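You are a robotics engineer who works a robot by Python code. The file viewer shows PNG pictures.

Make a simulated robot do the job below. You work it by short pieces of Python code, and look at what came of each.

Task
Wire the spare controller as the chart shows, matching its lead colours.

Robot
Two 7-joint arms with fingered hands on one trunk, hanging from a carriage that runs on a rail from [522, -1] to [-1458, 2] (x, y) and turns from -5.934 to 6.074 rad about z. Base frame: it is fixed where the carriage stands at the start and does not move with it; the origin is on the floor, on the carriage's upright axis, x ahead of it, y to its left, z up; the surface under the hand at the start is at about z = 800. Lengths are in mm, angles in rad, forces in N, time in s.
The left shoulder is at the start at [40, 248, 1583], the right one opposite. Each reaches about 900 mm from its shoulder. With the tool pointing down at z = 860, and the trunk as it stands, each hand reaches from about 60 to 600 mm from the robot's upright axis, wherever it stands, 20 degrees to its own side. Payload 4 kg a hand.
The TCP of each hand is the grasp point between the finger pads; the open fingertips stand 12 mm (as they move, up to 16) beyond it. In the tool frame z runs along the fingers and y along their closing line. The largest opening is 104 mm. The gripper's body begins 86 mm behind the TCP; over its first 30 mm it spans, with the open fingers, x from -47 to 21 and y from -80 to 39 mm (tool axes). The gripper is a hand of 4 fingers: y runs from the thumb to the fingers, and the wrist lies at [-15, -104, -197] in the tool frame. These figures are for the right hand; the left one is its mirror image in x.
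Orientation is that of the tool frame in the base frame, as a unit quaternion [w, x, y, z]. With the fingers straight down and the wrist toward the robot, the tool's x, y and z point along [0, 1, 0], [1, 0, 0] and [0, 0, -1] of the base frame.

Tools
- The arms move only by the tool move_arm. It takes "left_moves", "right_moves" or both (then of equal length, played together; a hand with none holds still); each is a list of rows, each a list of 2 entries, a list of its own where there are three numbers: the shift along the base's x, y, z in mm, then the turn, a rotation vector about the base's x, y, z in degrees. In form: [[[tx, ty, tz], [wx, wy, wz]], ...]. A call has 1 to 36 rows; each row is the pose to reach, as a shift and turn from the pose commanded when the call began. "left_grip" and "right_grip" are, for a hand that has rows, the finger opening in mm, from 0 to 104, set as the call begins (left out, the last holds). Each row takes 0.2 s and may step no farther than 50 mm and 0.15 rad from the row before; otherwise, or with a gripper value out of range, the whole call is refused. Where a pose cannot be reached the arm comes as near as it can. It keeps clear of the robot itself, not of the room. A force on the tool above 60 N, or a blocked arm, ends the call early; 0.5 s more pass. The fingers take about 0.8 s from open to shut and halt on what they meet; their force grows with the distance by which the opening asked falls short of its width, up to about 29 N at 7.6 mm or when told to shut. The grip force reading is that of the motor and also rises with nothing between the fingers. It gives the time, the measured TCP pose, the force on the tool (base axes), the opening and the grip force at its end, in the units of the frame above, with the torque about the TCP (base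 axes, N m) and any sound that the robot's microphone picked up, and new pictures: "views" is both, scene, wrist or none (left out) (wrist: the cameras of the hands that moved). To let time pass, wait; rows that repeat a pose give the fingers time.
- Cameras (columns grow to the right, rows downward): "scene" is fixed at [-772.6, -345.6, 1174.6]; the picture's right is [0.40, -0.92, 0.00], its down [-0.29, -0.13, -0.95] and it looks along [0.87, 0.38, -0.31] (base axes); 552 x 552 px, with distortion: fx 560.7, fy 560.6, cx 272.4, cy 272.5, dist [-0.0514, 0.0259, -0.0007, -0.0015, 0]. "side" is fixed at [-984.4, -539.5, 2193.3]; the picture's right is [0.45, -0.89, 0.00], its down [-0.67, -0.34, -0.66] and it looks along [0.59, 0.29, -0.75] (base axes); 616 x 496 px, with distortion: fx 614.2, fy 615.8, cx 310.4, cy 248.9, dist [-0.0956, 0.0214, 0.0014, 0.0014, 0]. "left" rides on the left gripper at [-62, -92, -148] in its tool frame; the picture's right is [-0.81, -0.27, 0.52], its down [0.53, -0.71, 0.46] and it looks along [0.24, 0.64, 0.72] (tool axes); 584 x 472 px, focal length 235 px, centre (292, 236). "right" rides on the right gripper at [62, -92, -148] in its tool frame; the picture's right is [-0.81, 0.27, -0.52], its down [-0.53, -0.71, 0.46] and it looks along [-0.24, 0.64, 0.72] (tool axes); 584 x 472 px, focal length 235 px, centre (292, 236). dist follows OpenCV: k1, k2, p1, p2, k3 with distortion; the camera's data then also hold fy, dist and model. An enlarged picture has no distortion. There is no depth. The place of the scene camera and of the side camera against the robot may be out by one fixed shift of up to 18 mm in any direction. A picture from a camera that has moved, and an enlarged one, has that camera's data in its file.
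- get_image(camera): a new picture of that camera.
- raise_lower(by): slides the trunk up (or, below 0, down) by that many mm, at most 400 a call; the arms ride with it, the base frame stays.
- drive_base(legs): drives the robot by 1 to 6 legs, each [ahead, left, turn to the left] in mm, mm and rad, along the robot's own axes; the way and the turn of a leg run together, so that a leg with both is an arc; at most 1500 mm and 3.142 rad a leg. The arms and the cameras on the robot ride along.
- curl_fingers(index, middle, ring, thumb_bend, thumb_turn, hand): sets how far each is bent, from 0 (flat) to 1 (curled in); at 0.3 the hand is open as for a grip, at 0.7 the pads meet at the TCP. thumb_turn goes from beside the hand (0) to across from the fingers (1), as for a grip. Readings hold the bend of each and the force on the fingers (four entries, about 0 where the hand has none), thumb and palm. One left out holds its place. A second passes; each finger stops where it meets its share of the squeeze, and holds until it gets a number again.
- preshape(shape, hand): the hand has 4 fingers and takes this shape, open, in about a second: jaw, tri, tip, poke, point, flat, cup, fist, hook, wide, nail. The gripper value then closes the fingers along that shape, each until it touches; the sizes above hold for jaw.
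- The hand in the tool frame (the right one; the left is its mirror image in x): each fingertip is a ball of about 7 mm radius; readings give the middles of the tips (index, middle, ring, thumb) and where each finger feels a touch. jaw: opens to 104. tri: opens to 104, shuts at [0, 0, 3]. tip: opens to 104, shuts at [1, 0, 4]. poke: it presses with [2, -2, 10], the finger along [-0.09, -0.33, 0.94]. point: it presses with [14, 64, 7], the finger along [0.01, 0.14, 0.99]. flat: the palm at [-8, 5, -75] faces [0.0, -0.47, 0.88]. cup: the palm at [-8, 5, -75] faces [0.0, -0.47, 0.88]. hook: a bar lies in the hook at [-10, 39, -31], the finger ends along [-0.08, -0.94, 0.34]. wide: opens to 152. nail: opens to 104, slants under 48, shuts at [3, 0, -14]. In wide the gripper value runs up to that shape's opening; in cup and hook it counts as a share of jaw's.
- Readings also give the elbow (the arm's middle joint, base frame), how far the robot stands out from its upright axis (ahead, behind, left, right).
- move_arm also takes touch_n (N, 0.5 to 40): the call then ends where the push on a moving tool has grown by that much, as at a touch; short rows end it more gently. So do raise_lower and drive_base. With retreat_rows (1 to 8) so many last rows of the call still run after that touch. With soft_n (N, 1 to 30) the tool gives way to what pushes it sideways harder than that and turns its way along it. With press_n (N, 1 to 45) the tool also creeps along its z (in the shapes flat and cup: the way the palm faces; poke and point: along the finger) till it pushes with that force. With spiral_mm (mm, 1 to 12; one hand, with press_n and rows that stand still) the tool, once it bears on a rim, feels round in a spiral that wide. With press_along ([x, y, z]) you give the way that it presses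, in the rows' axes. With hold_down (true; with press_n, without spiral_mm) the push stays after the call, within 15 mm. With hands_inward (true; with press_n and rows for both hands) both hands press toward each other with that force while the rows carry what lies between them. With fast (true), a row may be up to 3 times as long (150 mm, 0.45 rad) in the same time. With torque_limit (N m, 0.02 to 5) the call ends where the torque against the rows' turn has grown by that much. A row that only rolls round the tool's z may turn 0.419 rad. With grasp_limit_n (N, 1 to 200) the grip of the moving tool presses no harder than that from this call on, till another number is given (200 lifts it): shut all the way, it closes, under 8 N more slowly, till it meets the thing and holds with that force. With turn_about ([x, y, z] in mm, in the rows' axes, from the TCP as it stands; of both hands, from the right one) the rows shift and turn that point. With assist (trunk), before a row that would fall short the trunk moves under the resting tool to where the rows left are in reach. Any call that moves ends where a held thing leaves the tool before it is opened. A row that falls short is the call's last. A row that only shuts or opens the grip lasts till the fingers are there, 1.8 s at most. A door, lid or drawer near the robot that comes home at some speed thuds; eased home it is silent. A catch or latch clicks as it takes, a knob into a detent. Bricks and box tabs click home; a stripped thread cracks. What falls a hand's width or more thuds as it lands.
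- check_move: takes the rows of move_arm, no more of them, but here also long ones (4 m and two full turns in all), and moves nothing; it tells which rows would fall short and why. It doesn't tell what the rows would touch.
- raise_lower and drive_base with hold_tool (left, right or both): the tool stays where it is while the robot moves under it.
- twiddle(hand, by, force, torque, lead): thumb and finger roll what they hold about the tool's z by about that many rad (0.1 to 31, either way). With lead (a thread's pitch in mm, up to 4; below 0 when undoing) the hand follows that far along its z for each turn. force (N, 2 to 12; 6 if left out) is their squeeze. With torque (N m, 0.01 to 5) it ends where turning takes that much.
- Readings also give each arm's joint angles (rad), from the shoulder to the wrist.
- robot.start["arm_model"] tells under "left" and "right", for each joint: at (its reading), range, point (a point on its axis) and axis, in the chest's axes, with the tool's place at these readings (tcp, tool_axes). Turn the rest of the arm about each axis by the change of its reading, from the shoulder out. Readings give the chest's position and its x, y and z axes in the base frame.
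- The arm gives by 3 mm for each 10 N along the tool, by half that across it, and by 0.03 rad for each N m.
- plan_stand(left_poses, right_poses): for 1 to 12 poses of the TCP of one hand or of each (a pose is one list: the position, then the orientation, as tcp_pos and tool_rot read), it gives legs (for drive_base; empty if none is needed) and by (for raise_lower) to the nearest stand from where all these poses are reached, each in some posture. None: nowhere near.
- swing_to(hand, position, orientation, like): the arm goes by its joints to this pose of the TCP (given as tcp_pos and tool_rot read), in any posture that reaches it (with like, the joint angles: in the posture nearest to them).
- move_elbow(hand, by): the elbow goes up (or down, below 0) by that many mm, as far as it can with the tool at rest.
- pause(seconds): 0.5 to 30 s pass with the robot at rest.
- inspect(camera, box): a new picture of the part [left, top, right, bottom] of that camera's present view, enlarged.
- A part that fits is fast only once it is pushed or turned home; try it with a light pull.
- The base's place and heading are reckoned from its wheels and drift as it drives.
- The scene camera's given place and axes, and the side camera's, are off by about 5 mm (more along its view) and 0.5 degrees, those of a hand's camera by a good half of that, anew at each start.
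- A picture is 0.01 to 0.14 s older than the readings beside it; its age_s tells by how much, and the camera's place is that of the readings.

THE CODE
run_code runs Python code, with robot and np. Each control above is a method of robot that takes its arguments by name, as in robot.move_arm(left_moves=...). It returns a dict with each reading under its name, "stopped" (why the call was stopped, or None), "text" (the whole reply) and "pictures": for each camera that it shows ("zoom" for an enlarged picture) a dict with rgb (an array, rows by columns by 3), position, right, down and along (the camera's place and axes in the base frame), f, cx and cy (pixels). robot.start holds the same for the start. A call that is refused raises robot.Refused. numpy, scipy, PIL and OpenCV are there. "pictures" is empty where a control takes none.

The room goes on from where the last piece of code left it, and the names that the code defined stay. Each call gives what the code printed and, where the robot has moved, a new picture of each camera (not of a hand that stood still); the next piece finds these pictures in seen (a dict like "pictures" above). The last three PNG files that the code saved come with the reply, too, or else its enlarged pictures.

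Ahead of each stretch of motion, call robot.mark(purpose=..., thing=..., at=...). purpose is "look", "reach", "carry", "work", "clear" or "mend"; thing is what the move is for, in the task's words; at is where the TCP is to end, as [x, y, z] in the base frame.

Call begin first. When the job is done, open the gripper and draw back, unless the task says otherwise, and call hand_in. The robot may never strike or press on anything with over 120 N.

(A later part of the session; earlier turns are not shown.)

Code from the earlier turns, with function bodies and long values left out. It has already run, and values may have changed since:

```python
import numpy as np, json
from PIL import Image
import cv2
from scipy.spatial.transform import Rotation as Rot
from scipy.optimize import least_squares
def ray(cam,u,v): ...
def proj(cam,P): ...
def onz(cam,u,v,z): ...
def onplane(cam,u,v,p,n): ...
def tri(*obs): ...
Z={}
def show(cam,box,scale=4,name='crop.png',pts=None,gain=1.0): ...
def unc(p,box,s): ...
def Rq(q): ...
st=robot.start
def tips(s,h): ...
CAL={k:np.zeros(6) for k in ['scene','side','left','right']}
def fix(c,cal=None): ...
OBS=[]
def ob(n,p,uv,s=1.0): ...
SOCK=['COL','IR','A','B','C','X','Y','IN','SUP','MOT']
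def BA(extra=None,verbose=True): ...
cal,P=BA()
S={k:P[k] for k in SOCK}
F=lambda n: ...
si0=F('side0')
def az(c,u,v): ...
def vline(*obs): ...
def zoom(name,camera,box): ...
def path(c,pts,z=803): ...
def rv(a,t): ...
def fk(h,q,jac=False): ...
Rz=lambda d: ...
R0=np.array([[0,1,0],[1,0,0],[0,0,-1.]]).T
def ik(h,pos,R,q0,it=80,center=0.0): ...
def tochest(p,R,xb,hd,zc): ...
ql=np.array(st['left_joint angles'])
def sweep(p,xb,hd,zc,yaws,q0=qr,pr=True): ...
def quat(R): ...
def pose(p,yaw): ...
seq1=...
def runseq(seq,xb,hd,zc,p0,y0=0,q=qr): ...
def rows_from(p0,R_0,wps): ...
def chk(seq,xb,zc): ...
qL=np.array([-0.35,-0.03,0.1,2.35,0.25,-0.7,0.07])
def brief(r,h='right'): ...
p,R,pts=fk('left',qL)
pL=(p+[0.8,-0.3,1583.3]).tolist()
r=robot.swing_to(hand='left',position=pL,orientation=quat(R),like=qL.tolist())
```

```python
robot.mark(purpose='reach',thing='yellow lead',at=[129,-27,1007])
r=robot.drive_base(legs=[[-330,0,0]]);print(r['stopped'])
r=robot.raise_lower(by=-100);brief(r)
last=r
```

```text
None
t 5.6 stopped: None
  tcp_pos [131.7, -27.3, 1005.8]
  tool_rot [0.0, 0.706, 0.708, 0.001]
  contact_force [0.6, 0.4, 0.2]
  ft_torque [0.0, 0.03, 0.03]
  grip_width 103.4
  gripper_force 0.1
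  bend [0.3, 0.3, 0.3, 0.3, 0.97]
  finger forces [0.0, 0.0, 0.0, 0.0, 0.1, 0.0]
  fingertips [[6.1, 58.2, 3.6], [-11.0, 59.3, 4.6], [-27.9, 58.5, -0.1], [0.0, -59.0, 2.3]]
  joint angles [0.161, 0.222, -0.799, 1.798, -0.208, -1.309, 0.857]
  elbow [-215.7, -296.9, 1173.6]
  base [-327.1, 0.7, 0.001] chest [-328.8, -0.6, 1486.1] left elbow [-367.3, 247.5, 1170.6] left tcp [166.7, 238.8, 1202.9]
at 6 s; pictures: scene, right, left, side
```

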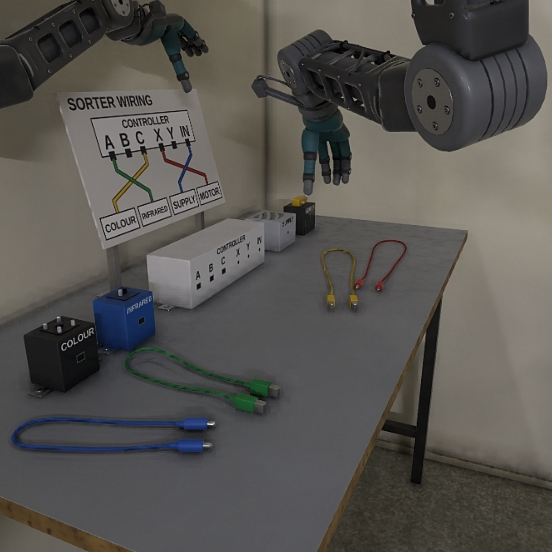

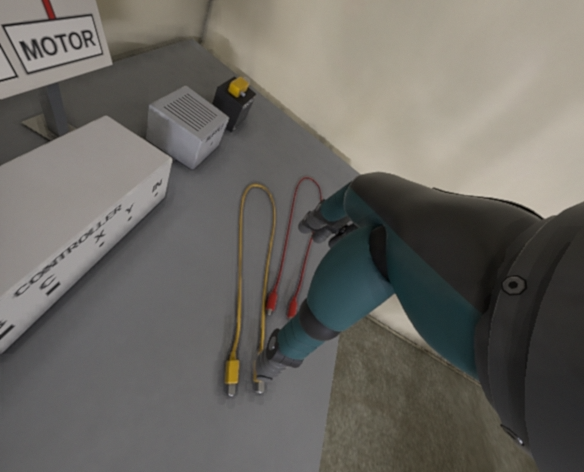

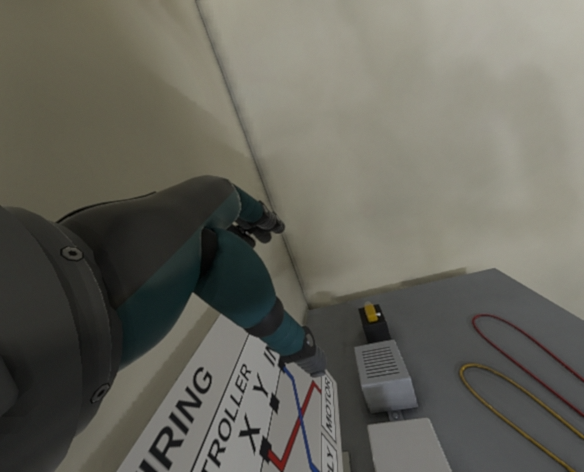

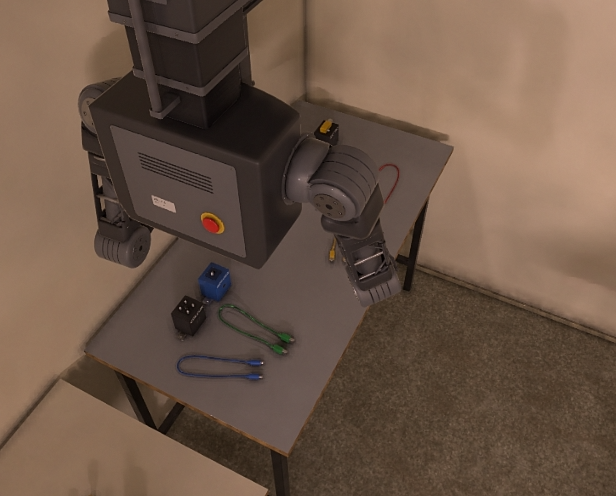

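```python
ST={'s1':last}
c=zoom('r1a','right',[195,320,293,418])
c=zoom('r1b','right',[0,170,180,350])
c=zoom('sc_h1','scene',[280,115,372,207])
print(proj(F('sc_h1'),tips(last,'right')))
print(proj(F('r1b'),[S[k] for k in ['B','C','X','Y','IN']]))
```

```text
[[285.59 399.15]
 [339.8  405.68]
 [392.91 394.5 ]
 [171.33 461.99]]
[[  8.88 429.14]
 [136.45 311.93]
 [263.71 196.33]
 [338.11 128.42]
 [407.79  64.95]]
at 6 s; pictures: 049_zoom.png, 050_zoom.png, 051_zoom.png
```

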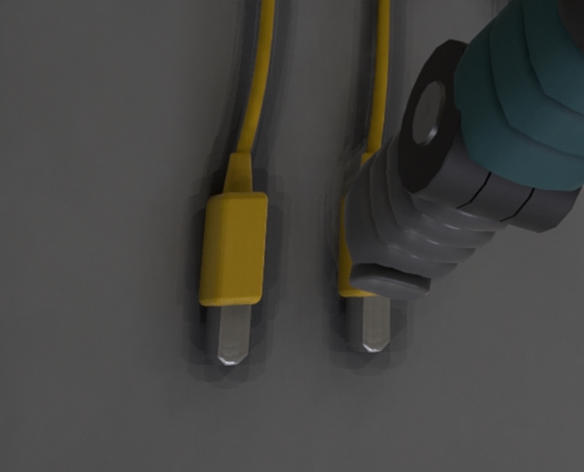

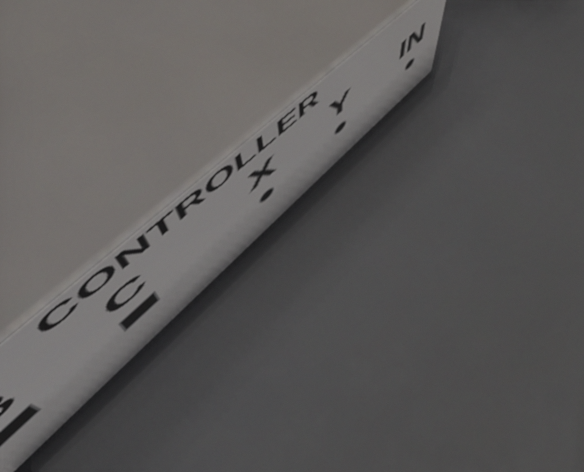

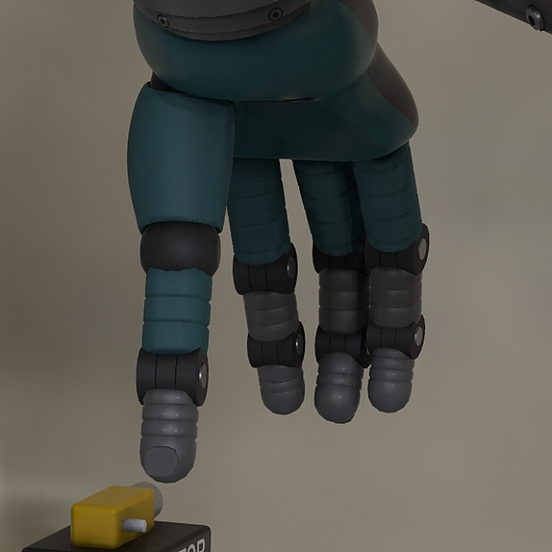

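```python
ST={'s0':st,'s1':last}
STAND={'s0':0,'s1':1}; CUR=1
for k in Z:
    if Z[k]['cam'] in('left','right'): Z[k]['state']='s1' if k.startswith('r1') else 's0'
# tool-fixed points: name -> (state, hand, xyz in tool)
TP={}
for i,n in enumerate('imrt'):
    TP['R'+n]=('s0','right',np.array(st['right_fingertips'][i]),'Rj'+n);TP['L'+n]=('s0','left',np.array(st['left_fingertips'][i]),'Lj'+n)
    TP['R1'+n]=('s1','right',np.array(last['right_fingertips'][i]),'Rj'+n)
for n,uv in zip('imrt',[(283,393),(337,399),(389,389),(166,455)]): ob('R1'+n,'sc_h1',uv,2)
ob('C','r1b',(139.5,311),1.2);ob('X','r1b',(266,195),1);ob('Y','r1b',(340,128),1);ob('IN','r1b',(409,64),1)
ob('y1t','r1a',(231,362),2);ob('y1t','sc_y',(152,270),2);ob('y1t','si_y',(123,406),2)
ob('y2t','r1a',(374,349),2);ob('y2t','sc_y',(367,274),2);ob('y2t','si_y',(259,416),2)
def BA2(verbose=True,only=None):
    names=sorted({o[0] for o in OBS}-set(TP))
    P0=[tri(*[(fix(Z[o[1]]),o[2],o[3]) for o in OBS if o[0]==n])[0] if n not in P else P[n] for n in names]
    cams=list(CAL)
    sh_=sorted({(Z[o[1]]['state'],o and Z[o[1]]['cam']) for o in OBS if Z[o[1]]['cam'] in('left','right')}|{TP[o[0]][:2] for o in OBS if o[0] in TP})
    stands=sorted({STAND[s] for s,h in sh_}-{CUR});grp=sorted({TP[o[0]][3] for o in OBS if o[0] in TP})
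    blocks=[('cal',c,CAL[c],[.005]*3+[3]*3) for c in cams]+[('sh',0,np.zeros(3),[5]*3)]+[('st',k,np.zeros(6),[.002]*3+[.4]*3) for k in sh_]+[('stand',k,np.zeros(3),[2,1,.002]) for k in stands]+[('grp',k,np.zeros(3),[.6]*3) for k in grp]+[('P',n,p,[2]*3) for n,p in zip(names,P0)]
    x0=np.concatenate([b[2] for b in blocks]);xs=np.concatenate([b[3] for b in blocks]);idx={};i=0
    for b in blocks: idx[b[0],b[1]]=slice(i,i+len(b[2]));i+=len(b[2])
    def corr(x,s,h):
        e=x[idx['st',(s,h)]];t=np.array(ST[s][h+'_tcp_pos']);R=Rot.from_rotvec(e[:3]).as_matrix();d=t+e[3:]-R@t
        if STAND[s]!=CUR:
            a=x[idx['stand',STAND[s]]];b=np.array([ST[s]['robot x, y, heading'][0],0,0]);R2=rv([0,0,1],a[2]);d=R2@(d-b)+b+[a[0],a[1],0];R=R2@R
        return R,d
    def res(x):
        cal={c:x[idx['cal',c]] for c in cams};Fc={};r=[];CC={k:corr(x,*k) for k in sh_}
        for n,p,u,v,s in OBS:
            if p not in Fc:
                c=fix(Z[p],cal)
                if c['cam'] in('left','right'):
                    R,d=CC[c['state'],c['cam']];c['position']=R@c['position']+d
                    for k in('right','down','along'):c[k]=R@c[k]
                Fc[p]=c
            if n in TP:
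                s_,h,t,g=TP[n];R,d=CC[s_,h];X=R@(RT[s_,h]@(t+x[idx['grp',g]])+ST[s_][h+'_tcp_pos'])+d
            else: X=x[idx['P',n]]
            r+=list((proj(Fc[p],X)-[u,v])/s)
        sh=x[idx['sh',0]]
        for c in cams:
            if c in('scene','side'):
                m=Z[c+'0'];M=np.stack([m['right'],m['down'],m['along']],1)
                r+=list(cal[c][:3]/0.007)+list((cal[c][3:]-M.T@sh)/[4,4,7])
            else: r+=list(cal[c][:3]/0.005)+list(cal[c][3:]/[2.5,2.5,3.5])
        r+=list(sh/10)
        for b in blocks:
            if b[0] in('st','stand'): r+=list(x[idx[b[0],b[1]]]/b[3])
            if b[0]=='grp': r+=list(x[idx[b[0],b[1]]]/(20 if b[1].startswith('free') else .7))
        zs=np.array([x[idx['P',k]][2] for k in SOCK]);r+=list((zs-zs.mean())/0.15)
        xy=np.array([x[idx['P',k]][:2] for k in SOCK]);co=np.polyfit(xy[:,0],xy[:,1],1);r+=list((xy[:,1]-np.polyval(co,xy[:,0]))/0.4)
        zs=np.array([x[idx['P',k]][2] for k in ['v1p','v1m','v9p','v9m']]);r+=list((zs-zs.mean())/0.2)
        for fn in EXTRA: r+=list(fn(lambda n:x[idx['P',n]]))
        return np.array(r)
    RT={k:Rq(ST[k[0]][k[1]+'_tool_rot']).as_matrix() for k in sh_}
    s=least_squares(res,x0,x_scale=xs,loss='soft_l1',f_scale=2.0,max_nfev=12)
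    sd=np.sqrt(np.diag(np.linalg.inv(s.jac.T@s.jac)))
    for c in cams: CAL[c]=s.x[idx['cal',c]].copy()
    for n in names: P[n]=s.x[idx['P',n]].copy()
    for k in SOCK:S[k]=P[k]
    global BAX;BAX={k:(s.x[v],sd[v]) for k,v in idx.items()}
    if verbose:
        print('cost',round(s.cost,1),'nobs',len(OBS))
        for c in cams:print(c,np.degrees(CAL[c][:3]),CAL[c][3:],'sd',np.degrees(sd[idx['cal',c]][:3]),sd[idx['cal',c]][3:])
        for k in stands:print('stand',k,s.x[idx['stand',k]]*[1,1,1000])
        for n in (only or names):print(n,P[n],sd[idx['P',n]])
        for i,o in enumerate(OBS):
            if np.abs(s.fun[2*i:2*i+2]).max()>2:print('big',o,s.fun[2*i:2*i+2])
EXTRA=[]
import time;t0=time.time();BA2(only=SOCK+['y1t','y2t']);print(time.time()-t0)
for p in [(231,362),(235,303),(240,194),(241,154)]: print(onz(F('r1a'),*p,P['y1t'][2]+1))
```

```text
cost 14.4 nobs 77
scene [-0.52 -0.35 -0.04] [ -3.58   5.63 -14.71] sd [0.07 0.16 0.12] [2.9  1.46 2.58]
side [ 0.19 -0.12  0.05] [-1.61 10.87 -5.31] sd [0.15 0.16 0.16] [5.25 4.75 4.39]
left [0.06 0.07 0.03] [ 0.48 -0.02 -1.51] sd [0.23 0.23 0.24] [1.86 1.72 2.3 ]
right [ 0.13 -0.3   0.3 ] [-3.55 -0.37  5.14] sd [0.22 0.23 0.19] [1.13 0.98 1.2 ]
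stand 0 [ 1.61 -0.16 -0.38]
COL [-294.7   146.47  835.49] [1.5  1.74 0.89]
IR [-164.66  146.46  835.5 ] [1.38 1.41 0.88]
A [  0.17 146.03 835.48] [1.4  1.11 0.88]
B [ 45.61 146.06 835.5 ] [1.42 1.04 0.88]
C [ 90.95 146.18 835.51] [1.32 0.95 0.88]
X [150.97 146.09 835.49] [1.42 0.92 0.88]
Y [196.12 145.94 835.53] [1.54 0.92 0.88]
IN [248.42 145.94 835.51] [1.69 0.94 0.88]
SUP [406.22 145.46 835.5 ] [1.99 1.09 0.88]
MOT [556.69 145.28 835.52] [2.48 1.39 0.88]
y1t [ 69.34 -76.08 812.05] [1.28 0.9  1.02]
y2t [  84.25 -113.26  811.76] [1.32 0.91 1.05]
4.603466510772705
[ 69.31 -76.01 813.05]
[ 81.18 -71.2  813.05]
[104.35 -61.11 813.05]
[113.26 -56.97 813.05]
at 6 s; pictures: none, as the robot has not moved
```

```python
from scipy.interpolate import PchipInterpolator
LEAN=15
def RH(yaw,lean=None,roll=0): return Rz(yaw)@rv([0,1,0],np.radians(roll))@rv([1,0,0],np.radians(LEAN if lean is None else lean))@R0
def cur(): return np.array(last['right_tcp_pos']),Rq(last['right_tool_rot']).as_matrix()
ANG=[0.,0.,0.]  # yaw, lean, roll as last commanded
def plan(wps,step=38,astep=0.135,ease=True):
    # wps: list of (pos, yaw[, lean[, roll]])
    p0,R_0=cur();W=[np.concatenate([p0,ANG])]
    for w in wps: W.append(np.concatenate([w[0],[w[1],w[2] if len(w)>2 else LEAN,w[3] if len(w)>3 else 0]]))
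    W=np.array(W,float)
    d=np.maximum(np.linalg.norm(np.diff(W[:,:3],axis=0),axis=1)/step,np.radians(np.linalg.norm(np.diff(W[:,3:],axis=0),axis=1))/astep)
    u=np.concatenate([[0],np.cumsum(np.maximum(d,.8))]);f=PchipInterpolator(u,W) if len(W)>2 else (lambda t:W[0]+np.outer(t,W[1]-W[0])/u[1])
    t=np.linspace(0,u[-1],600);X=f(t)
    ds=np.maximum(np.linalg.norm(np.diff(X[:,:3],axis=0),axis=1)/step,np.radians(np.linalg.norm(np.diff(X[:,3:],axis=0),axis=1))/astep)
    s=np.concatenate([[0],np.cumsum(ds+1e-9)]);n=int(np.ceil(s[-1]+(1.0 if ease else 0)))
    w=np.ones(n)
    if ease and n>2:w[0]=.55;w[-1]=.45
    ss=np.cumsum(w)/w.sum()*s[-1];X=f(np.interp(ss,s,t))
    Rs=RH(*ANG);E=Rot.from_matrix(Rs@R_0.T).as_rotvec()  # take out the small standing error over the move
    rows=[]
    for i,x in enumerate(X):
        R=RH(*x[3:])@Rs.T@Rot.from_rotvec(E*(i+1)/n*(1 if FIXROT else 0)).as_matrix()
        rows.append([[float(a) for a in x[:3]-p0],[float(a) for a in np.degrees(Rot.from_matrix(R).as_rotvec())]])
    return rows,list(W[-1,3:])
FIXROT=False
def go(wps,grip=None,step=38,astep=.135,ease=True,check=True,**kw):
    global last,ANG
    rows,ang=plan(wps,step,astep,ease)
    if check:
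        t=robot.check_move(right_moves=rows)['text']
        if 'every row is in reach' not in t: print(t);raise RuntimeError('not in reach')
    if grip is not None: kw['right_grip']=grip
    last=robot.move_arm(right_moves=rows,**kw);ANG=ang;return last
def rel(ds,grip=None,**kw):
    global last
    if grip is not None: kw['right_grip']=grip
    last=robot.move_arm(right_moves=[[[float(a) for a in d],[0,0,0]] for d in ds],**kw);return last
def dirv(yaw): return Rz(yaw)@np.array([0,1.,0])     # way the plug points
def sidev(yaw): return Rz(yaw)@np.array([1.,0,0])    # thumb -> index
robot.mark(purpose='reach',thing='yellow lead, first plug',at=[96,-76,850])
last=robot.preshape(shape='tip',hand='right');brief(last)
yaw=113;pc=np.array([92.6,-66.2,807.])
tgt=pc+sidev(yaw)*(3-13)-dirv(yaw)*2;tgt[2]=855
go([((tgt+cur()[0])/2+[0,0,0],yaw*.6,9),(tgt,yaw)],grip=12);brief(last)
```

```text
t 6.5 stopped: None
  tcp_pos [131.7, -27.3, 1005.9]
  tool_rot [0.0, 0.707, 0.707, 0.001]
  contact_force [0.4, -0.9, -0.4]
  ft_torque [-0.01, 0.0, 0.01]
  grip_width 103.3
  gripper_force 0.2
  bend [0.31, 0.92, 0.93, 0.3, 0.97]
  finger forces [0.0, 0.0, 0.0, 0.0, 0.1, 0.0]
  fingertips [[1.0, 57.6, 2.8], [-9.0, -3.1, -44.9], [-25.1, -6.9, -52.1], [0.0, -59.0, 2.3]]
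  joint angles [0.161, 0.222, -0.799, 1.798, -0.208, -1.309, 0.857]
  elbow [-215.7, -296.9, 1173.6]
  base [-327.6, 2.3, 0.002] chest [-328.8, -0.5, 1486.1] left elbow [-367.3, 247.5, 1170.6] left tcp [166.6, 238.8, 1202.5]
t 10.3 stopped: None
  tcp_pos [98.2, -75.4, 856.3]
  tool_rot [-0.128, -0.197, 0.972, -0.024]
  contact_force [0.6, -0.8, -0.5]
  ft_torque [-0.01, 0.03, 0.01]
  grip_width 10.6
  gripper_force 0.1
  bend [0.65, 0.93, 0.95, 0.66, 1.0]
  finger forces [0.1, 0.0, 0.0, 0.0, 0.1, 0.1]
  fingertips [[0.6, 12.8, 4.0], [-9.3, -4.1, -47.0], [-24.9, -6.7, -54.8], [0.4, -14.7, 2.6]]
  joint angles [0.705, 0.131, -1.145, 0.597, 1.536, -1.292, -1.689]
  elbow [-65.7, -263.2, 1244.4]
  base [-327.6, 2.3, 0.002] chest [-327.1, 0.4, 1483.7] left elbow [-369.9, 245.7, 1170.5] left tcp [166.7, 238.9, 1202.5]
  >> right joints allow a turn about the tool's z of: [3.142, -0.175]
at 10 s; pictures: scene, right, side
```

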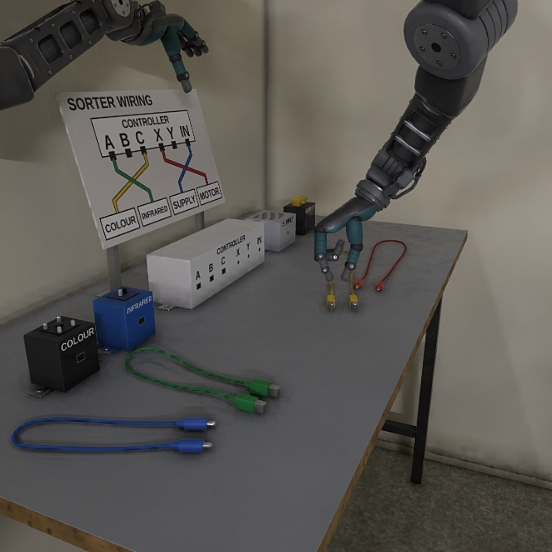

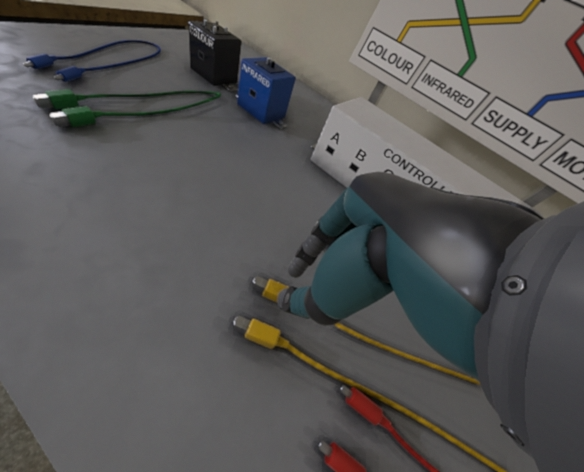

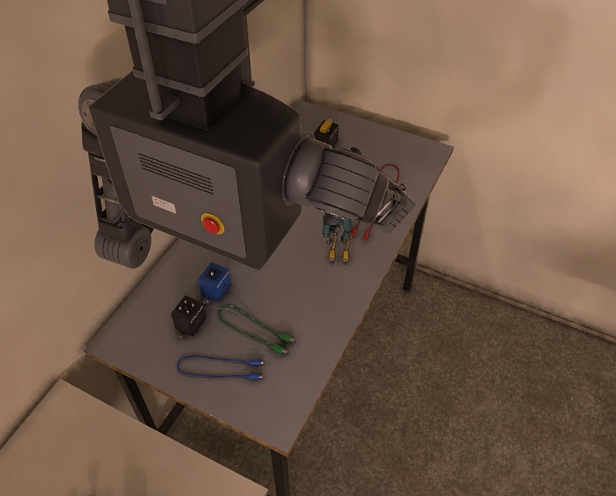

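```python
NS=[2]
def snap():
    n='s%d'%NS[0];NS[0]+=1;ST[n]=last;STAND[n]=CUR;return n
def zr(name,box,state):
    c=zoom(name,'right',box);Z[name]['state']=state;return c
def around(cam,X,size):
    c=robot.get_image(camera=cam)['pictures'][cam];c['cam']=cam;u,v=proj(fix(c),X);h,w=c['rgb'].shape[:2]
    sw=size;sh=size*h/w
    l=min(max(u-sw/2,0),w-sw);t=min(max(v-sh/2,0),h-sh);return [l,t,l+sw,t+sh]
s2=snap()
c=zr('r2a',[290,110,388,189],s2);print(proj(c,[S['A'],S['B']]))
c=zr('r2b',[180,35,278,114],s2);print(proj(c,[S['COL'],S['IR']]))
c=zr('r2c',[220,245,345,346],s2);print(proj(c,[P['y1t'],P['y2t']]),proj(c,tips(last,'right')))
```

```text
[[251.9  248.34]
 [396.23 353.41]]
[[135.7  131.69]
 [445.58 357.53]]
[[179.48 175.28]
 [ 91.19 366.23]] [[360.66 119.99]
 [593.04 125.76]
 [724.36 181.48]
 [320.07 260.21]]
at 10 s; pictures: 056_zoom.png, 057_zoom.png, 058_zoom.png
```

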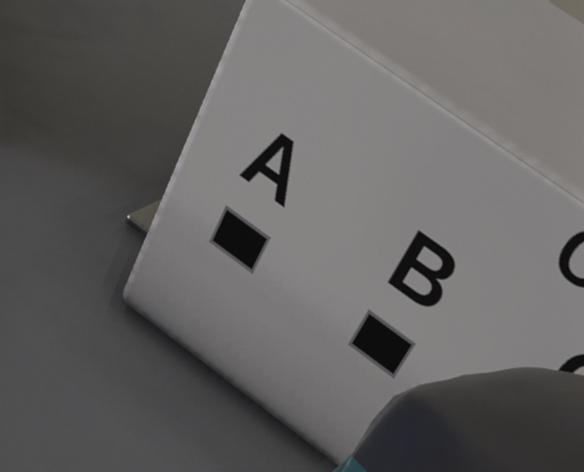

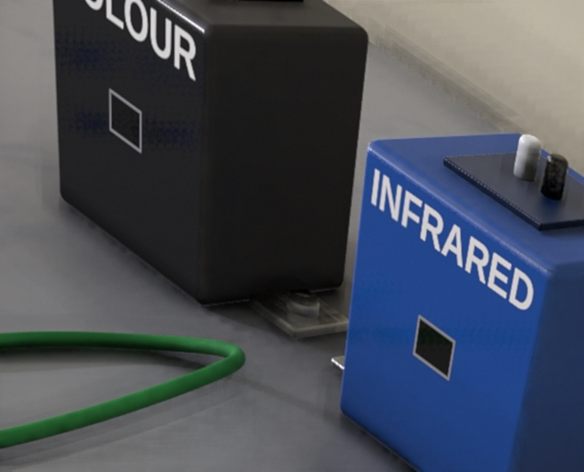

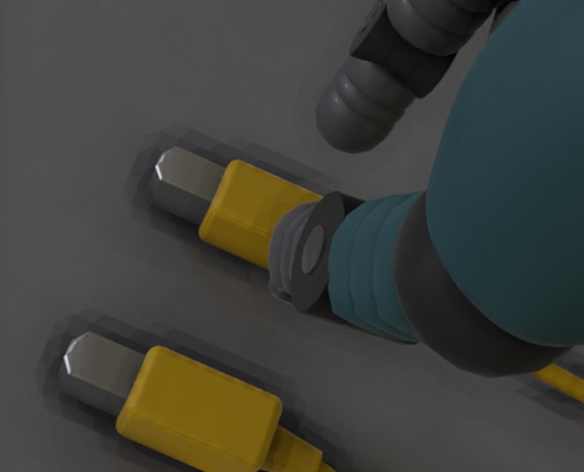

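```python
c=zoom('sc_h2','scene',[295,228,387,320]);print(proj(c,tips(last,'right')))
c=zoom('si_h2','side',[290,195,390,275]);print(proj(c,tips(last,'right')))
```

```text
[[209.53 294.89]
 [267.15 119.09]
 [271.09  91.72]
 [304.33 290.91]]
[[255.8  312.28]
 [296.69 211.56]
 [303.77 180.24]
 [314.02 312.47]]
at 10 s; pictures: 059_zoom.png, 060_zoom.png
```

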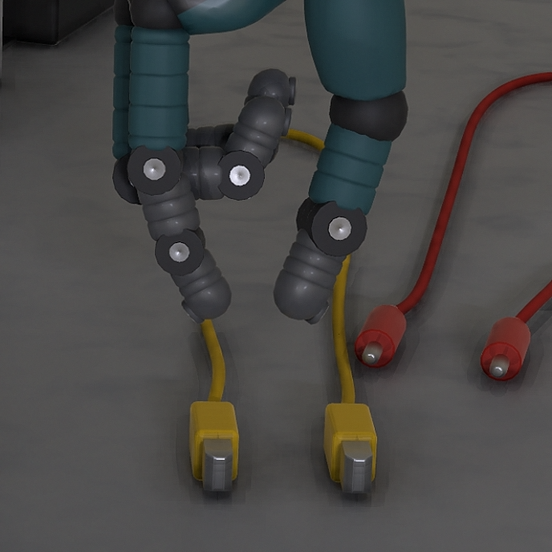

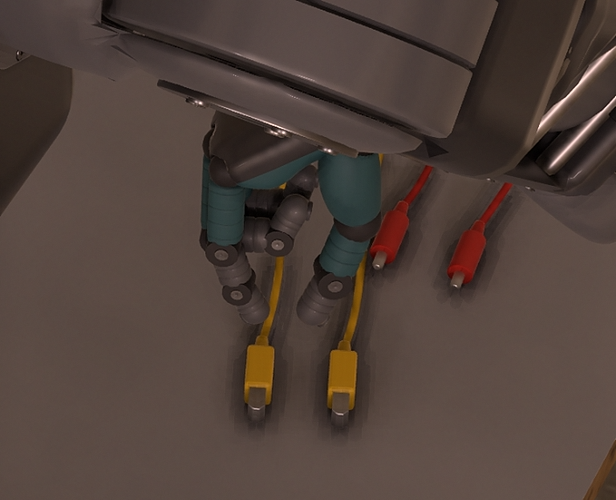

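```python
def blob(pic,uv,rad=40,dark=True,frac=.5):
    im=Z[pic]['rgb'].astype(float);g=cv2.GaussianBlur(im.sum(2)/3,(0,0),.7);u,v=int(round(uv[0])),int(round(uv[1]))
    x0,y0=max(u-rad,0),max(v-rad,0);w=g[y0:v+rad,x0:u+rad];c=np.median(g[v-1:v+2,u-1:u+2])
    far=np.percentile(w,80 if dark else 20) if frac>0 else None
    th=c+(far-c)*frac if frac>0 else c-frac
    m=(w<th) if dark else (w>th)
    n,l=cv2.connectedComponents(m.astype(np.uint8),connectivity=4);m=l==l[v-y0,u-x0];ys,xs=np.nonzero(m)
    return (xs.mean()+x0,ys.mean()+y0),len(xs)
for pic,uv,rad,fr in [('r2a',(239,239),45,.5),('r2a',(381,343),45,.5),('r2b',(126,122),40,-25),('r2b',(434,347),40,-30),('sc_ctl',(82,349),30,.5),('sc_ctl',(160,301),30,.5),('sc_ctl',(232,258),30,.5),('sc_ctl',(320,205),20,.5),('sc_ctl',(381,168),20,.5),('sc_ctl',(446,129),20,.5),('sc_dev1',(125,390),45,-25),('sc_dev2',(288,314),20,.5)]:
    print(pic,uv,blob(pic,uv,rad,True,fr))
```

```text
r2a (239, 239) ((np.float64(239.06044905008636), np.float64(239.14507772020727)), 1737)
r2a (381, 343) ((np.float64(381.11930010604453), np.float64(343.54347826086956)), 1886)
r2b (126, 122) ((np.float64(124.98537682789652), np.float64(120.47131608548932)), 889)
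r2b (434, 347) ((np.float64(433.5483584738243), np.float64(347.2165039929015)), 1127)
sc_ctl (82, 349) ((np.float64(82.29497354497354), np.float64(348.228835978836)), 756)
sc_ctl (160, 301) ((np.float64(159.97014925373134), np.float64(301.4731343283582)), 670)
sc_ctl (232, 258) ((np.float64(231.9522240527183), np.float64(258.11202635914333)), 607)
sc_ctl (320, 205) ((np.float64(319.9363057324841), np.float64(205.10828025477707)), 157)
sc_ctl (381, 168) ((np.float64(380.9280575539568), np.float64(168.25899280575538)), 139)
sc_ctl (446, 129) ((np.float64(446.25396825396825), np.float64(128.93650793650795)), 126)
sc_dev1 (125, 390) ((np.float64(124.7314578005115), np.float64(390.0581841432225)), 1564)
sc_dev2 (288, 314) ((np.float64(287.4578313253012), np.float64(313.27710843373495)), 83)
at 10 s; pictures: none, as the robot has not moved
```

```python
ob('A','r2a',(239.1,239.1),.7);ob('B','r2a',(381.1,343.5),.7);ob('COL','r2b',(125.3,121),1);ob('IR','r2b',(433.6,347.2),.8)
ob('y1t','r2c',(158,172),2);ob('y2t','r2c',(67,364),2)
ft=np.array(last['right_fingertips'])
TP['R2i']=(s2,'right',ft[0],'R2i');TP['R2t']=(s2,'right',ft[3],'R2t')
ob('R2i','sc_h2',(209,298),2);ob('R2i','si_h2',(253.5,311),2);ob('R2i','r2c',(353,116),3)
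ob('R2t','sc_h2',(301,295),2);ob('R2t','si_h2',(313,310),2)
TP['pin2']=(s2,'right',np.array([9,-24,-17.]),'free2');ob('pin2','sc_h2',(340,228.5),1);ob('pin2','si_h2',(335,286.5),1);ob('pin2','r2c',(313,250),1.5)
BA2(only=SOCK+['y1t','y2t'])
print({k:v[0] for k,v in BAX.items() if k[0] in('grp',)})
print({k:(np.degrees(v[0][:3]),v[0][3:]) for k,v in BAX.items() if k[0] in('st',)})
```

```text
cost 29.4 nobs 91
scene [-0.61 -0.33 -0.2 ] [ -3.03   4.05 -16.46] sd [0.06 0.15 0.09] [2.68 1.21 2.05]
side [ 0.07 -0.07 -0.06] [-2.41  8.47 -6.81] sd [0.12 0.15 0.13] [4.94 3.94 3.73]
left [ 0.03  0.17 -0.01] [ 1.47  0.03 -2.44] sd [0.22 0.23 0.24] [1.88 1.7  2.31]
right [ 0.03 -0.38  0.11] [-2.27  0.16  5.05] sd [0.13 0.13 0.13] [0.62 0.69 0.7 ]
stand 0 [ 0.75 -0.2  -0.28]
COL [-296.23  144.47  836.09] [1.07 1.39 0.64]
IR [-166.49  144.38  836.14] [0.89 1.08 0.63]
A [ -1.91 144.03 836.14] [0.75 0.79 0.63]
B [ 42.98 143.88 836.19] [0.75 0.73 0.63]
C [ 88.97 144.23 836.13] [0.8  0.68 0.63]
X [148.87 144.17 836.12] [0.86 0.64 0.64]
Y [193.89 144.04 836.16] [0.93 0.64 0.64]
IN [246.03 144.05 836.14] [1.03 0.66 0.64]
SUP [403.66 143.63 836.13] [1.27 0.86 0.63]
MOT [553.78 143.5  836.15] [1.64 1.17 0.64]
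y1t [ 67.89 -78.22 812.94] [0.57 0.53 0.72]
y2t [  82.93 -115.41  812.76] [0.58 0.51 0.73]
{('grp', 'Lji'): array([ 0.17, -0.1 ,  0.13]), ('grp', 'Ljm'): array([ 0.  , -0.01,  0.26]), ('grp', 'Ljr'): array([-0.17,  0.08,  0.29]), ('grp', 'Ljt'): array([ 0.06, -0.04,  0.04]), ('grp', 'R2i'): array([ 0.14, -0.32,  0.25]), ('grp', 'R2t'): array([-0.06, -0.17,  0.3 ]), ('grp', 'Rji'): array([-0.65, -0.15, -0.49]), ('grp', 'Rjm'): array([-0.69, -0.08, -0.64]), ('grp', 'Rjr'): array([-0.33,  0.08, -0.31]), ('grp', 'Rjt'): array([-0.23, -0.01, -0.4 ]), ('grp', 'free2'): array([-0.06, -0.41, -0.04])}
{('st', ('s0', 'left')): (array([-0.02,  0.02, -0.02]), array([-0.05, -0.02, -0.24])), ('st', ('s0', 'right')): (array([ 0.06, -0.02, -0.01]), array([ 0.08, -0.01, -0.1 ])), ('st', ('s1', 'right')): (array([-0.02,  0.1 ,  0.02]), array([-0.32, -0.13,  0.75])), ('st', ('s2', 'right')): (array([ 0.07,  0.03, -0.05]), array([ 0.27,  0.15, -0.24]))}
at 10 s; pictures: none, as the robot has not moved
```

```python
pc=np.array([91.2,-68.3,807.7]);yaw=113
def tcp_for(ballw,balltool,yaw,lean=None): return np.array(ballw)-RH(yaw,lean)@np.array(balltool)
bi=np.array([0.6,12.6,4.1])
ball=pc+sidev(yaw)*2.5;ball[2]=821.3
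tgt=tcp_for(ball,bi,yaw);print(tgt)
robot.mark(purpose='reach',thing='yellow lead, first plug',at=tgt.tolist())
go([(tgt+[0,0,8],yaw),(tgt,yaw)],step=14);brief(last);print(tips(last,'right'))
c=zoom('tmp','scene',[295,240,387,332])
```

```text
[ 96.66 -76.96 825.11]
right hand would fall short: row 4 (row 4: the arm is stretched; short by 6.0 mm and 0.0 rad; the last pose is in reach with the trunk moved by -100.0 mm; with assist the robot looks for a place from which the rows are in reach)
right fingertips at the last pose, as now bent (base frame): [[90.0, -65.0, 821.0], [118.0, -72.0, 868.0], [135.0, -68.0, 871.0], [102.0, -90.0, 822.0]]
Traceback (most recent call last):
  File "code32", line 7, in <module>
    go([(tgt+[0,0,8],yaw),(tgt,yaw)],step=14);brief(last);print(tips(last,'right'))
    ~~^^^^^^^^^^^^^^^^^^^^^^^^^^^^^^^^^^^^^^^
  File "code27", line 31, in go
    if 'every row is in reach' not in t: print(t);raise RuntimeError('not in reach')
                                                  ^^^^^^^^^^^^^^^^^^^^^^^^^^^^^^^^^^
RuntimeError: not in reach
at 10 s; pictures: scene, side
```

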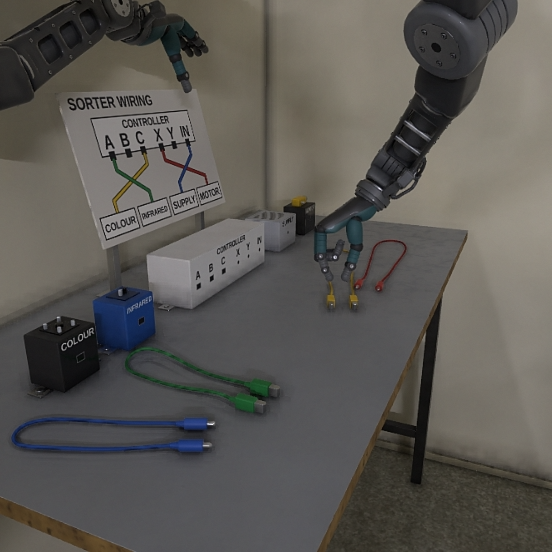

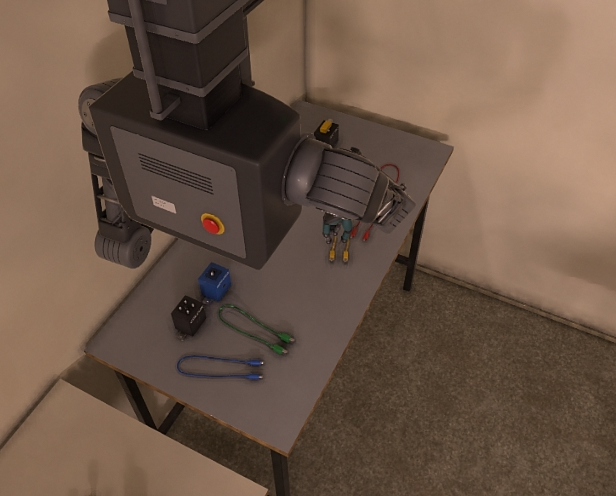

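```python
robot.mark(purpose='reach',thing='yellow lead, first plug',at=tgt.tolist())
last=robot.raise_lower(by=-75,hold_tool='right');brief(last)
print(np.degrees(Rot.from_matrix(RH(*ANG)@cur()[1].T).as_rotvec()))
FIXROT=True
go([(tgt+[0,0,8],yaw),(tgt,yaw)],step=14);brief(last);print(tips(last,'right'))
c=zoom('tmp','scene',[295,240,387,332])
```

```text
t 12.2 stopped: None
  tcp_pos [98.2, -75.3, 856.0]
  tool_rot [-0.128, -0.196, 0.972, -0.025]
  contact_force [-0.5, 0.0, 0.3]
  ft_torque [-0.01, 0.03, 0.0]
  grip_width 10.6
  gripper_force 0.0
  bend [0.65, 0.93, 0.95, 0.66, 1.0]
  finger forces [0.0, 0.1, 0.0, 0.0, 0.1, 0.0]
  fingertips [[0.6, 12.8, 4.0], [-9.3, -4.1, -47.0], [-24.9, -6.7, -54.8], [0.4, -14.7, 2.6]]
  joint angles [0.705, 0.332, -1.141, 1.04, 1.529, -1.36, -1.424]
  elbow [-73.1, -329.0, 1177.0]
  base [-327.6, 2.3, 0.002] chest [-326.9, 0.8, 1409.9] left elbow [-368.5, 248.6, 1093.1] left tcp [165.6, 239.0, 1127.7]
[-0.09 -0.02  0.21]
t 13.5 stopped: None
  tcp_pos [95.5, -76.5, 828.2]
  tool_rot [-0.127, -0.202, 0.971, -0.023]
  contact_force [-1.9, 0.1, 5.6]
  ft_torque [0.07, 0.05, -0.01]
  grip_width 11.1
  gripper_force 0.0
  bend [0.66, 0.93, 0.95, 0.66, 1.0]
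  finger forces [5.7, 0.0, 0.0, 0.0, 0.2, 0.1]
  fingertips [[0.9, 11.3, 3.5], [-9.3, -4.1, -47.0], [-24.9, -6.7, -54.8], [0.4, -14.7, 2.6]]
  joint angles [0.695, 0.272, -1.143, 0.908, 1.524, -1.34, -1.515]
  elbow [-76.0, -309.1, 1173.3]
  base [-327.6, 2.3, 0.002] chest [-326.9, 0.7, 1410.0] left elbow [-368.5, 248.6, 1093.1] left tcp [165.6, 238.9, 1127.5]
  >> right joints allow a turn about the tool's z of: [3.491, -0.524]
[[ 89.37 -66.82 825.12]
 [116.52 -72.16 871.23]
 [133.23 -67.77 874.76]
 [100.38 -90.39 825.69]]
at 14 s; pictures: scene, right, left, side, 066_zoom.png
```

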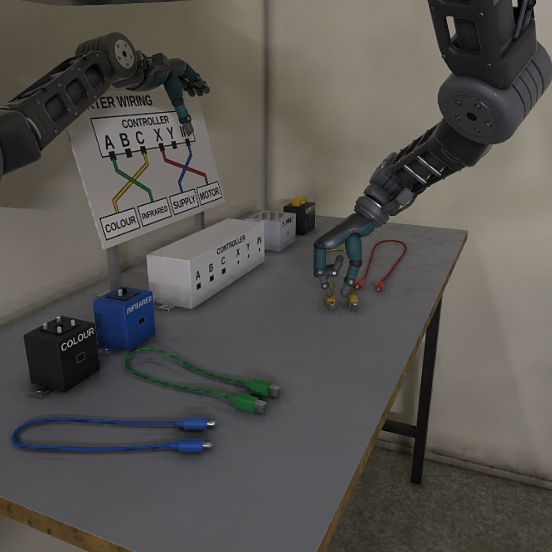

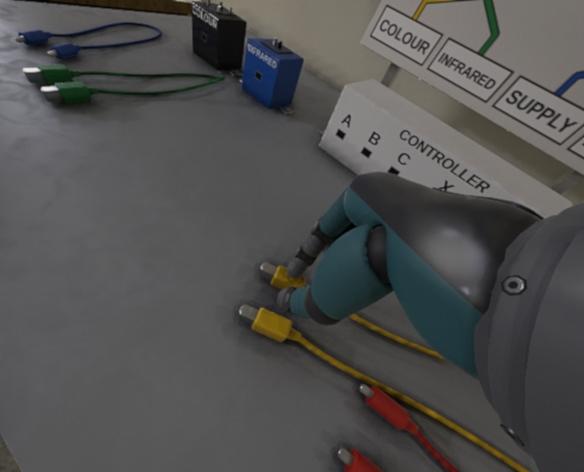

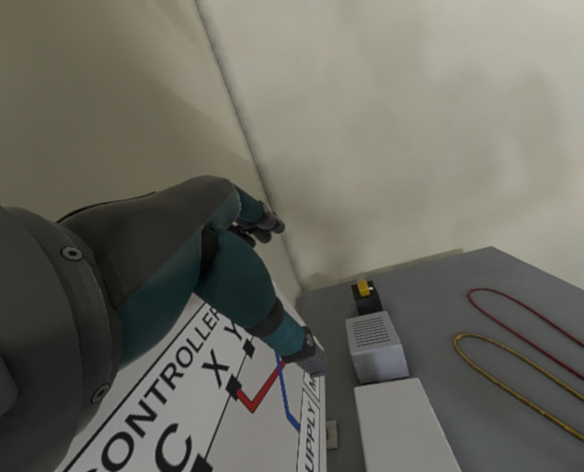

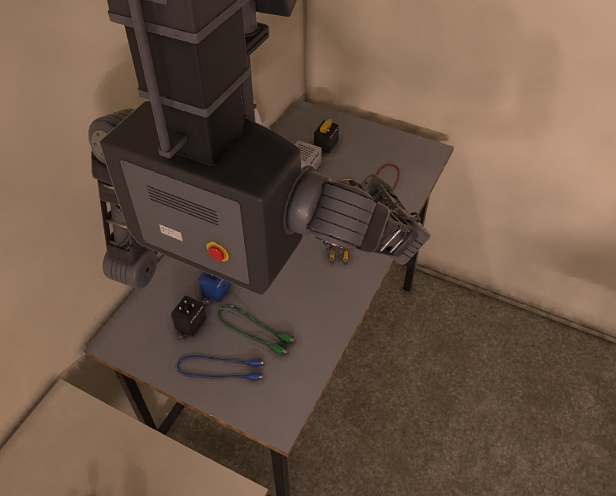

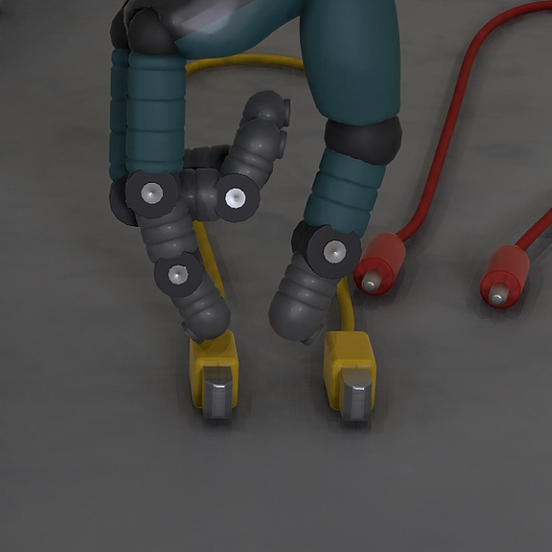

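```python
c=F('tmp');show(c,[150,250,350,440],4,'a.png',pts=proj(c,tips(last,'right')[[0,3]]),gain=1.8)
s3=snap();c=zr('r3c',[235,225,333,304],s3);show(c,[0,0,584,472],1,'b.png',pts=proj(c,tips(last,'right')[[0,3]]),gain=1.6)
c=zr('r3a',[325,115,423,194],s3);Image.fromarray(c['rgb']).save('c.png');print(proj(c,[S['A'],S['B'],S['C']]))
```

```text
[[ 95.29 112.13]
 [248.82 220.3 ]
 [416.9  338.1 ]]
at 14 s; pictures: a.png, b.png, c.png
```

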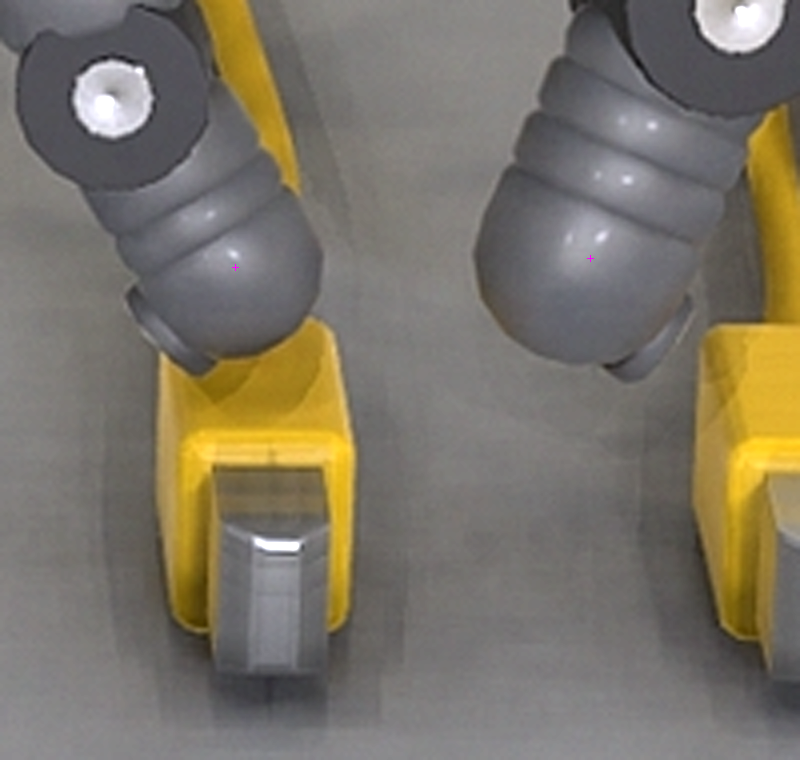

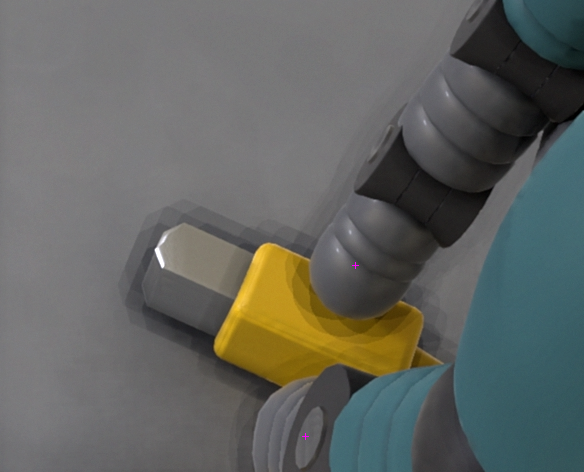

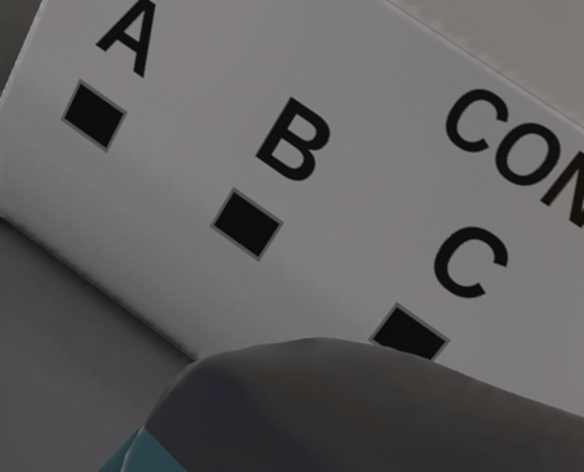

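```python
ob('A','r3a',blob('r3a',(94,115),45)[0],.7);ob('B','r3a',blob('r3a',(246,223),45)[0],.7);ob('y1t','r3c',(159,258),2)
sv=sidev(113)
robot.mark(purpose='work',thing='roll the yellow plug onto its broad side',at=(tgt+sv*18).tolist())
rel([sv*s+[0,0,dz] for s,dz in [(3,.8),(7,1.2),(11,1),(15,.3),(18,-.5)]]);brief(last);print(tips(last,'right'))
c=zoom('tmp','scene',[295,250,367,322])
```

```text
t 15.0 stopped: None
  tcp_pos [88.6, -59.8, 825.6]
  tool_rot [-0.127, -0.2, 0.971, -0.026]
  contact_force [-0.3, 0.2, -0.5]
  ft_torque [0.02, -0.04, -0.01]
  grip_width 10.6
  gripper_force 0.1
  bend [0.63, 0.93, 0.95, 0.66, 1.0]
  finger forces [0.0, 0.0, 0.1, 0.0, 0.2, 0.1]
  fingertips [[0.5, 14.2, 5.5], [-9.3, -4.1, -47.0], [-24.9, -6.7, -54.8], [0.4, -14.7, 2.6]]
  joint angles [0.684, 0.251, -1.15, 0.918, 1.506, -1.323, -1.485]
  elbow [-73.2, -301.0, 1170.2]
  base [-327.6, 2.3, 0.002] chest [-326.8, 0.7, 1409.9] left elbow [-368.5, 248.6, 1093.1] left tcp [165.6, 239.0, 1127.6]
  >> right joints allow a turn about the tool's z of: [3.316, -0.524]
[[ 81.25 -47.5  820.42]
 [109.58 -55.25 868.63]
 [126.3  -50.89 872.15]
 [ 93.44 -73.72 823.19]]
at 15 s; pictures: scene, right, side, 071_zoom.png
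```

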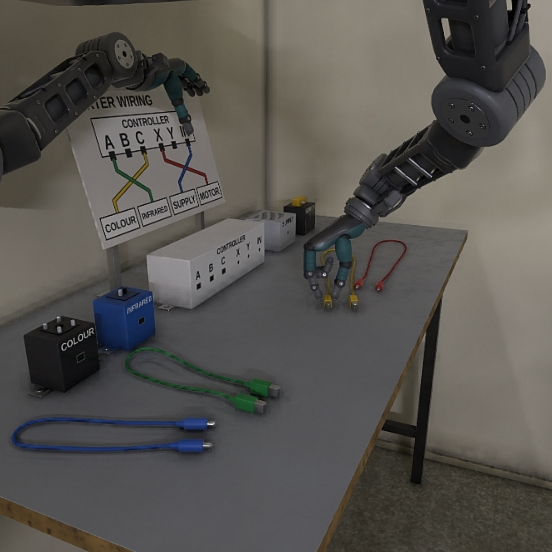

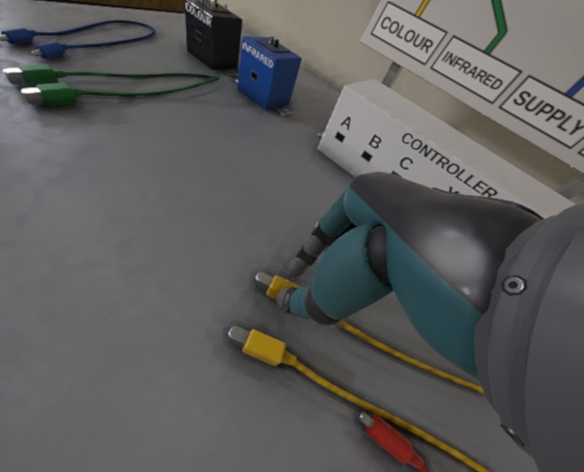

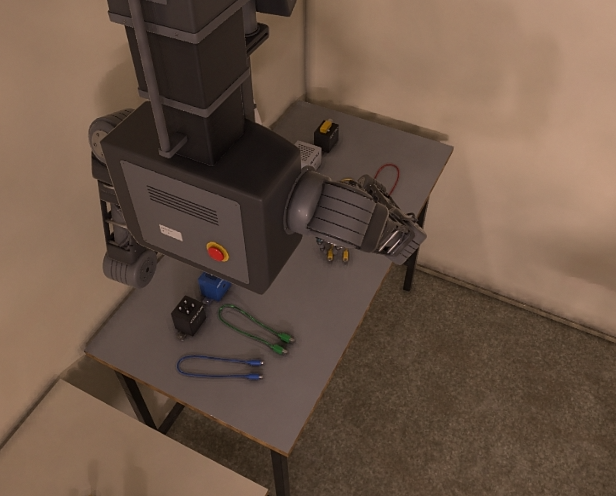

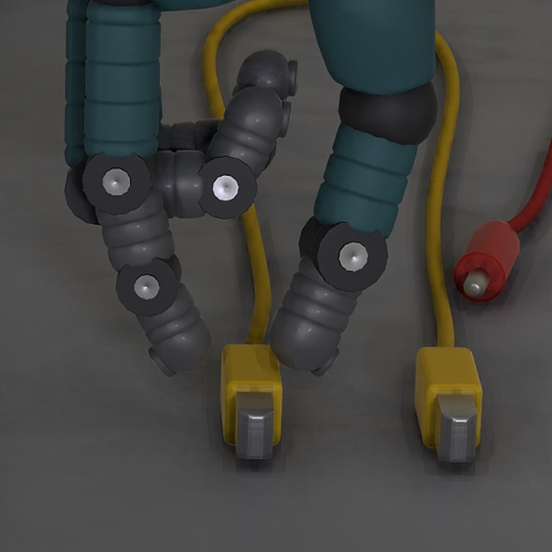

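```python
Z['sc_4']=Z['tmp'];s4=snap();c=zr('r4c',[230,240,328,319],s4)
def sqplug(p,R,L=25.5,T=12.5):
    # p: middle of the body's front face; R columns: axis, wide way, thin way
    segs=[]
    def box(a0,a1,w,t):
        C=[[np.array([a,sw*w,st_*t]) for sw,st_ in((1,1),(1,-1),(-1,-1),(-1,1))] for a in(a0,a1)]
        for i in range(4): segs.extend([(C[0][i],C[0][(i+1)%4]),(C[1][i],C[1][(i+1)%4]),(C[0][i],C[1][i])])
    box(-L,0,7.7,6.2);box(0,T-2,5.7,4);box(T,T,5.3,1.8)
    return [(p+R@a,p+R@b) for a,b in segs]
def draw(c,segs,name,box=None,scale=1,gain=1.5,pts=None):
    h,w=c['rgb'].shape[:2];box=box or [0,0,w,h]
    im=cv2.resize(c['rgb'][box[1]:box[3],box[0]:box[2]],None,fx=scale,fy=scale,interpolation=cv2.INTER_CUBIC)
    im=np.ascontiguousarray(np.clip(im*float(gain),0,255).astype(np.uint8))
    tr=lambda X:tuple(int(round(a*16)) for a in (proj(c,X)-box[:2]+.5)*scale-.5)
    for a,b in segs: cv2.line(im,tr(a),tr(b),(0,255,255),1,cv2.LINE_AA,4)
    for X in (pts if pts is not None else []): cv2.circle(im,tr(X),32,(255,0,255),-1,cv2.LINE_AA,4)
    Image.fromarray(im).save(name)
def Rup(yaw): return np.stack([dirv(yaw),[0,0,1],np.cross(dirv(yaw),[0,0,1])],1)
def Rflat(yaw): return np.stack([dirv(yaw),sidev(yaw),np.cross(dirv(yaw),sidev(yaw))],1)
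t=onz(F('sc_4'),257,418,812.9);print(t)
pf=np.array([67.9,-78.2,807.9])-dirv(113)*12.2+sidev(113)*3.2
draw(F('sc_4'),sqplug(pf,Rup(113)),'a.png',[170,300,350,490],3)
draw(c,sqplug(pf,Rup(113)),'b.png')
```

```text
[ 65.03 -73.11 812.9 ]
at 15 s; pictures: a.png, b.png
```

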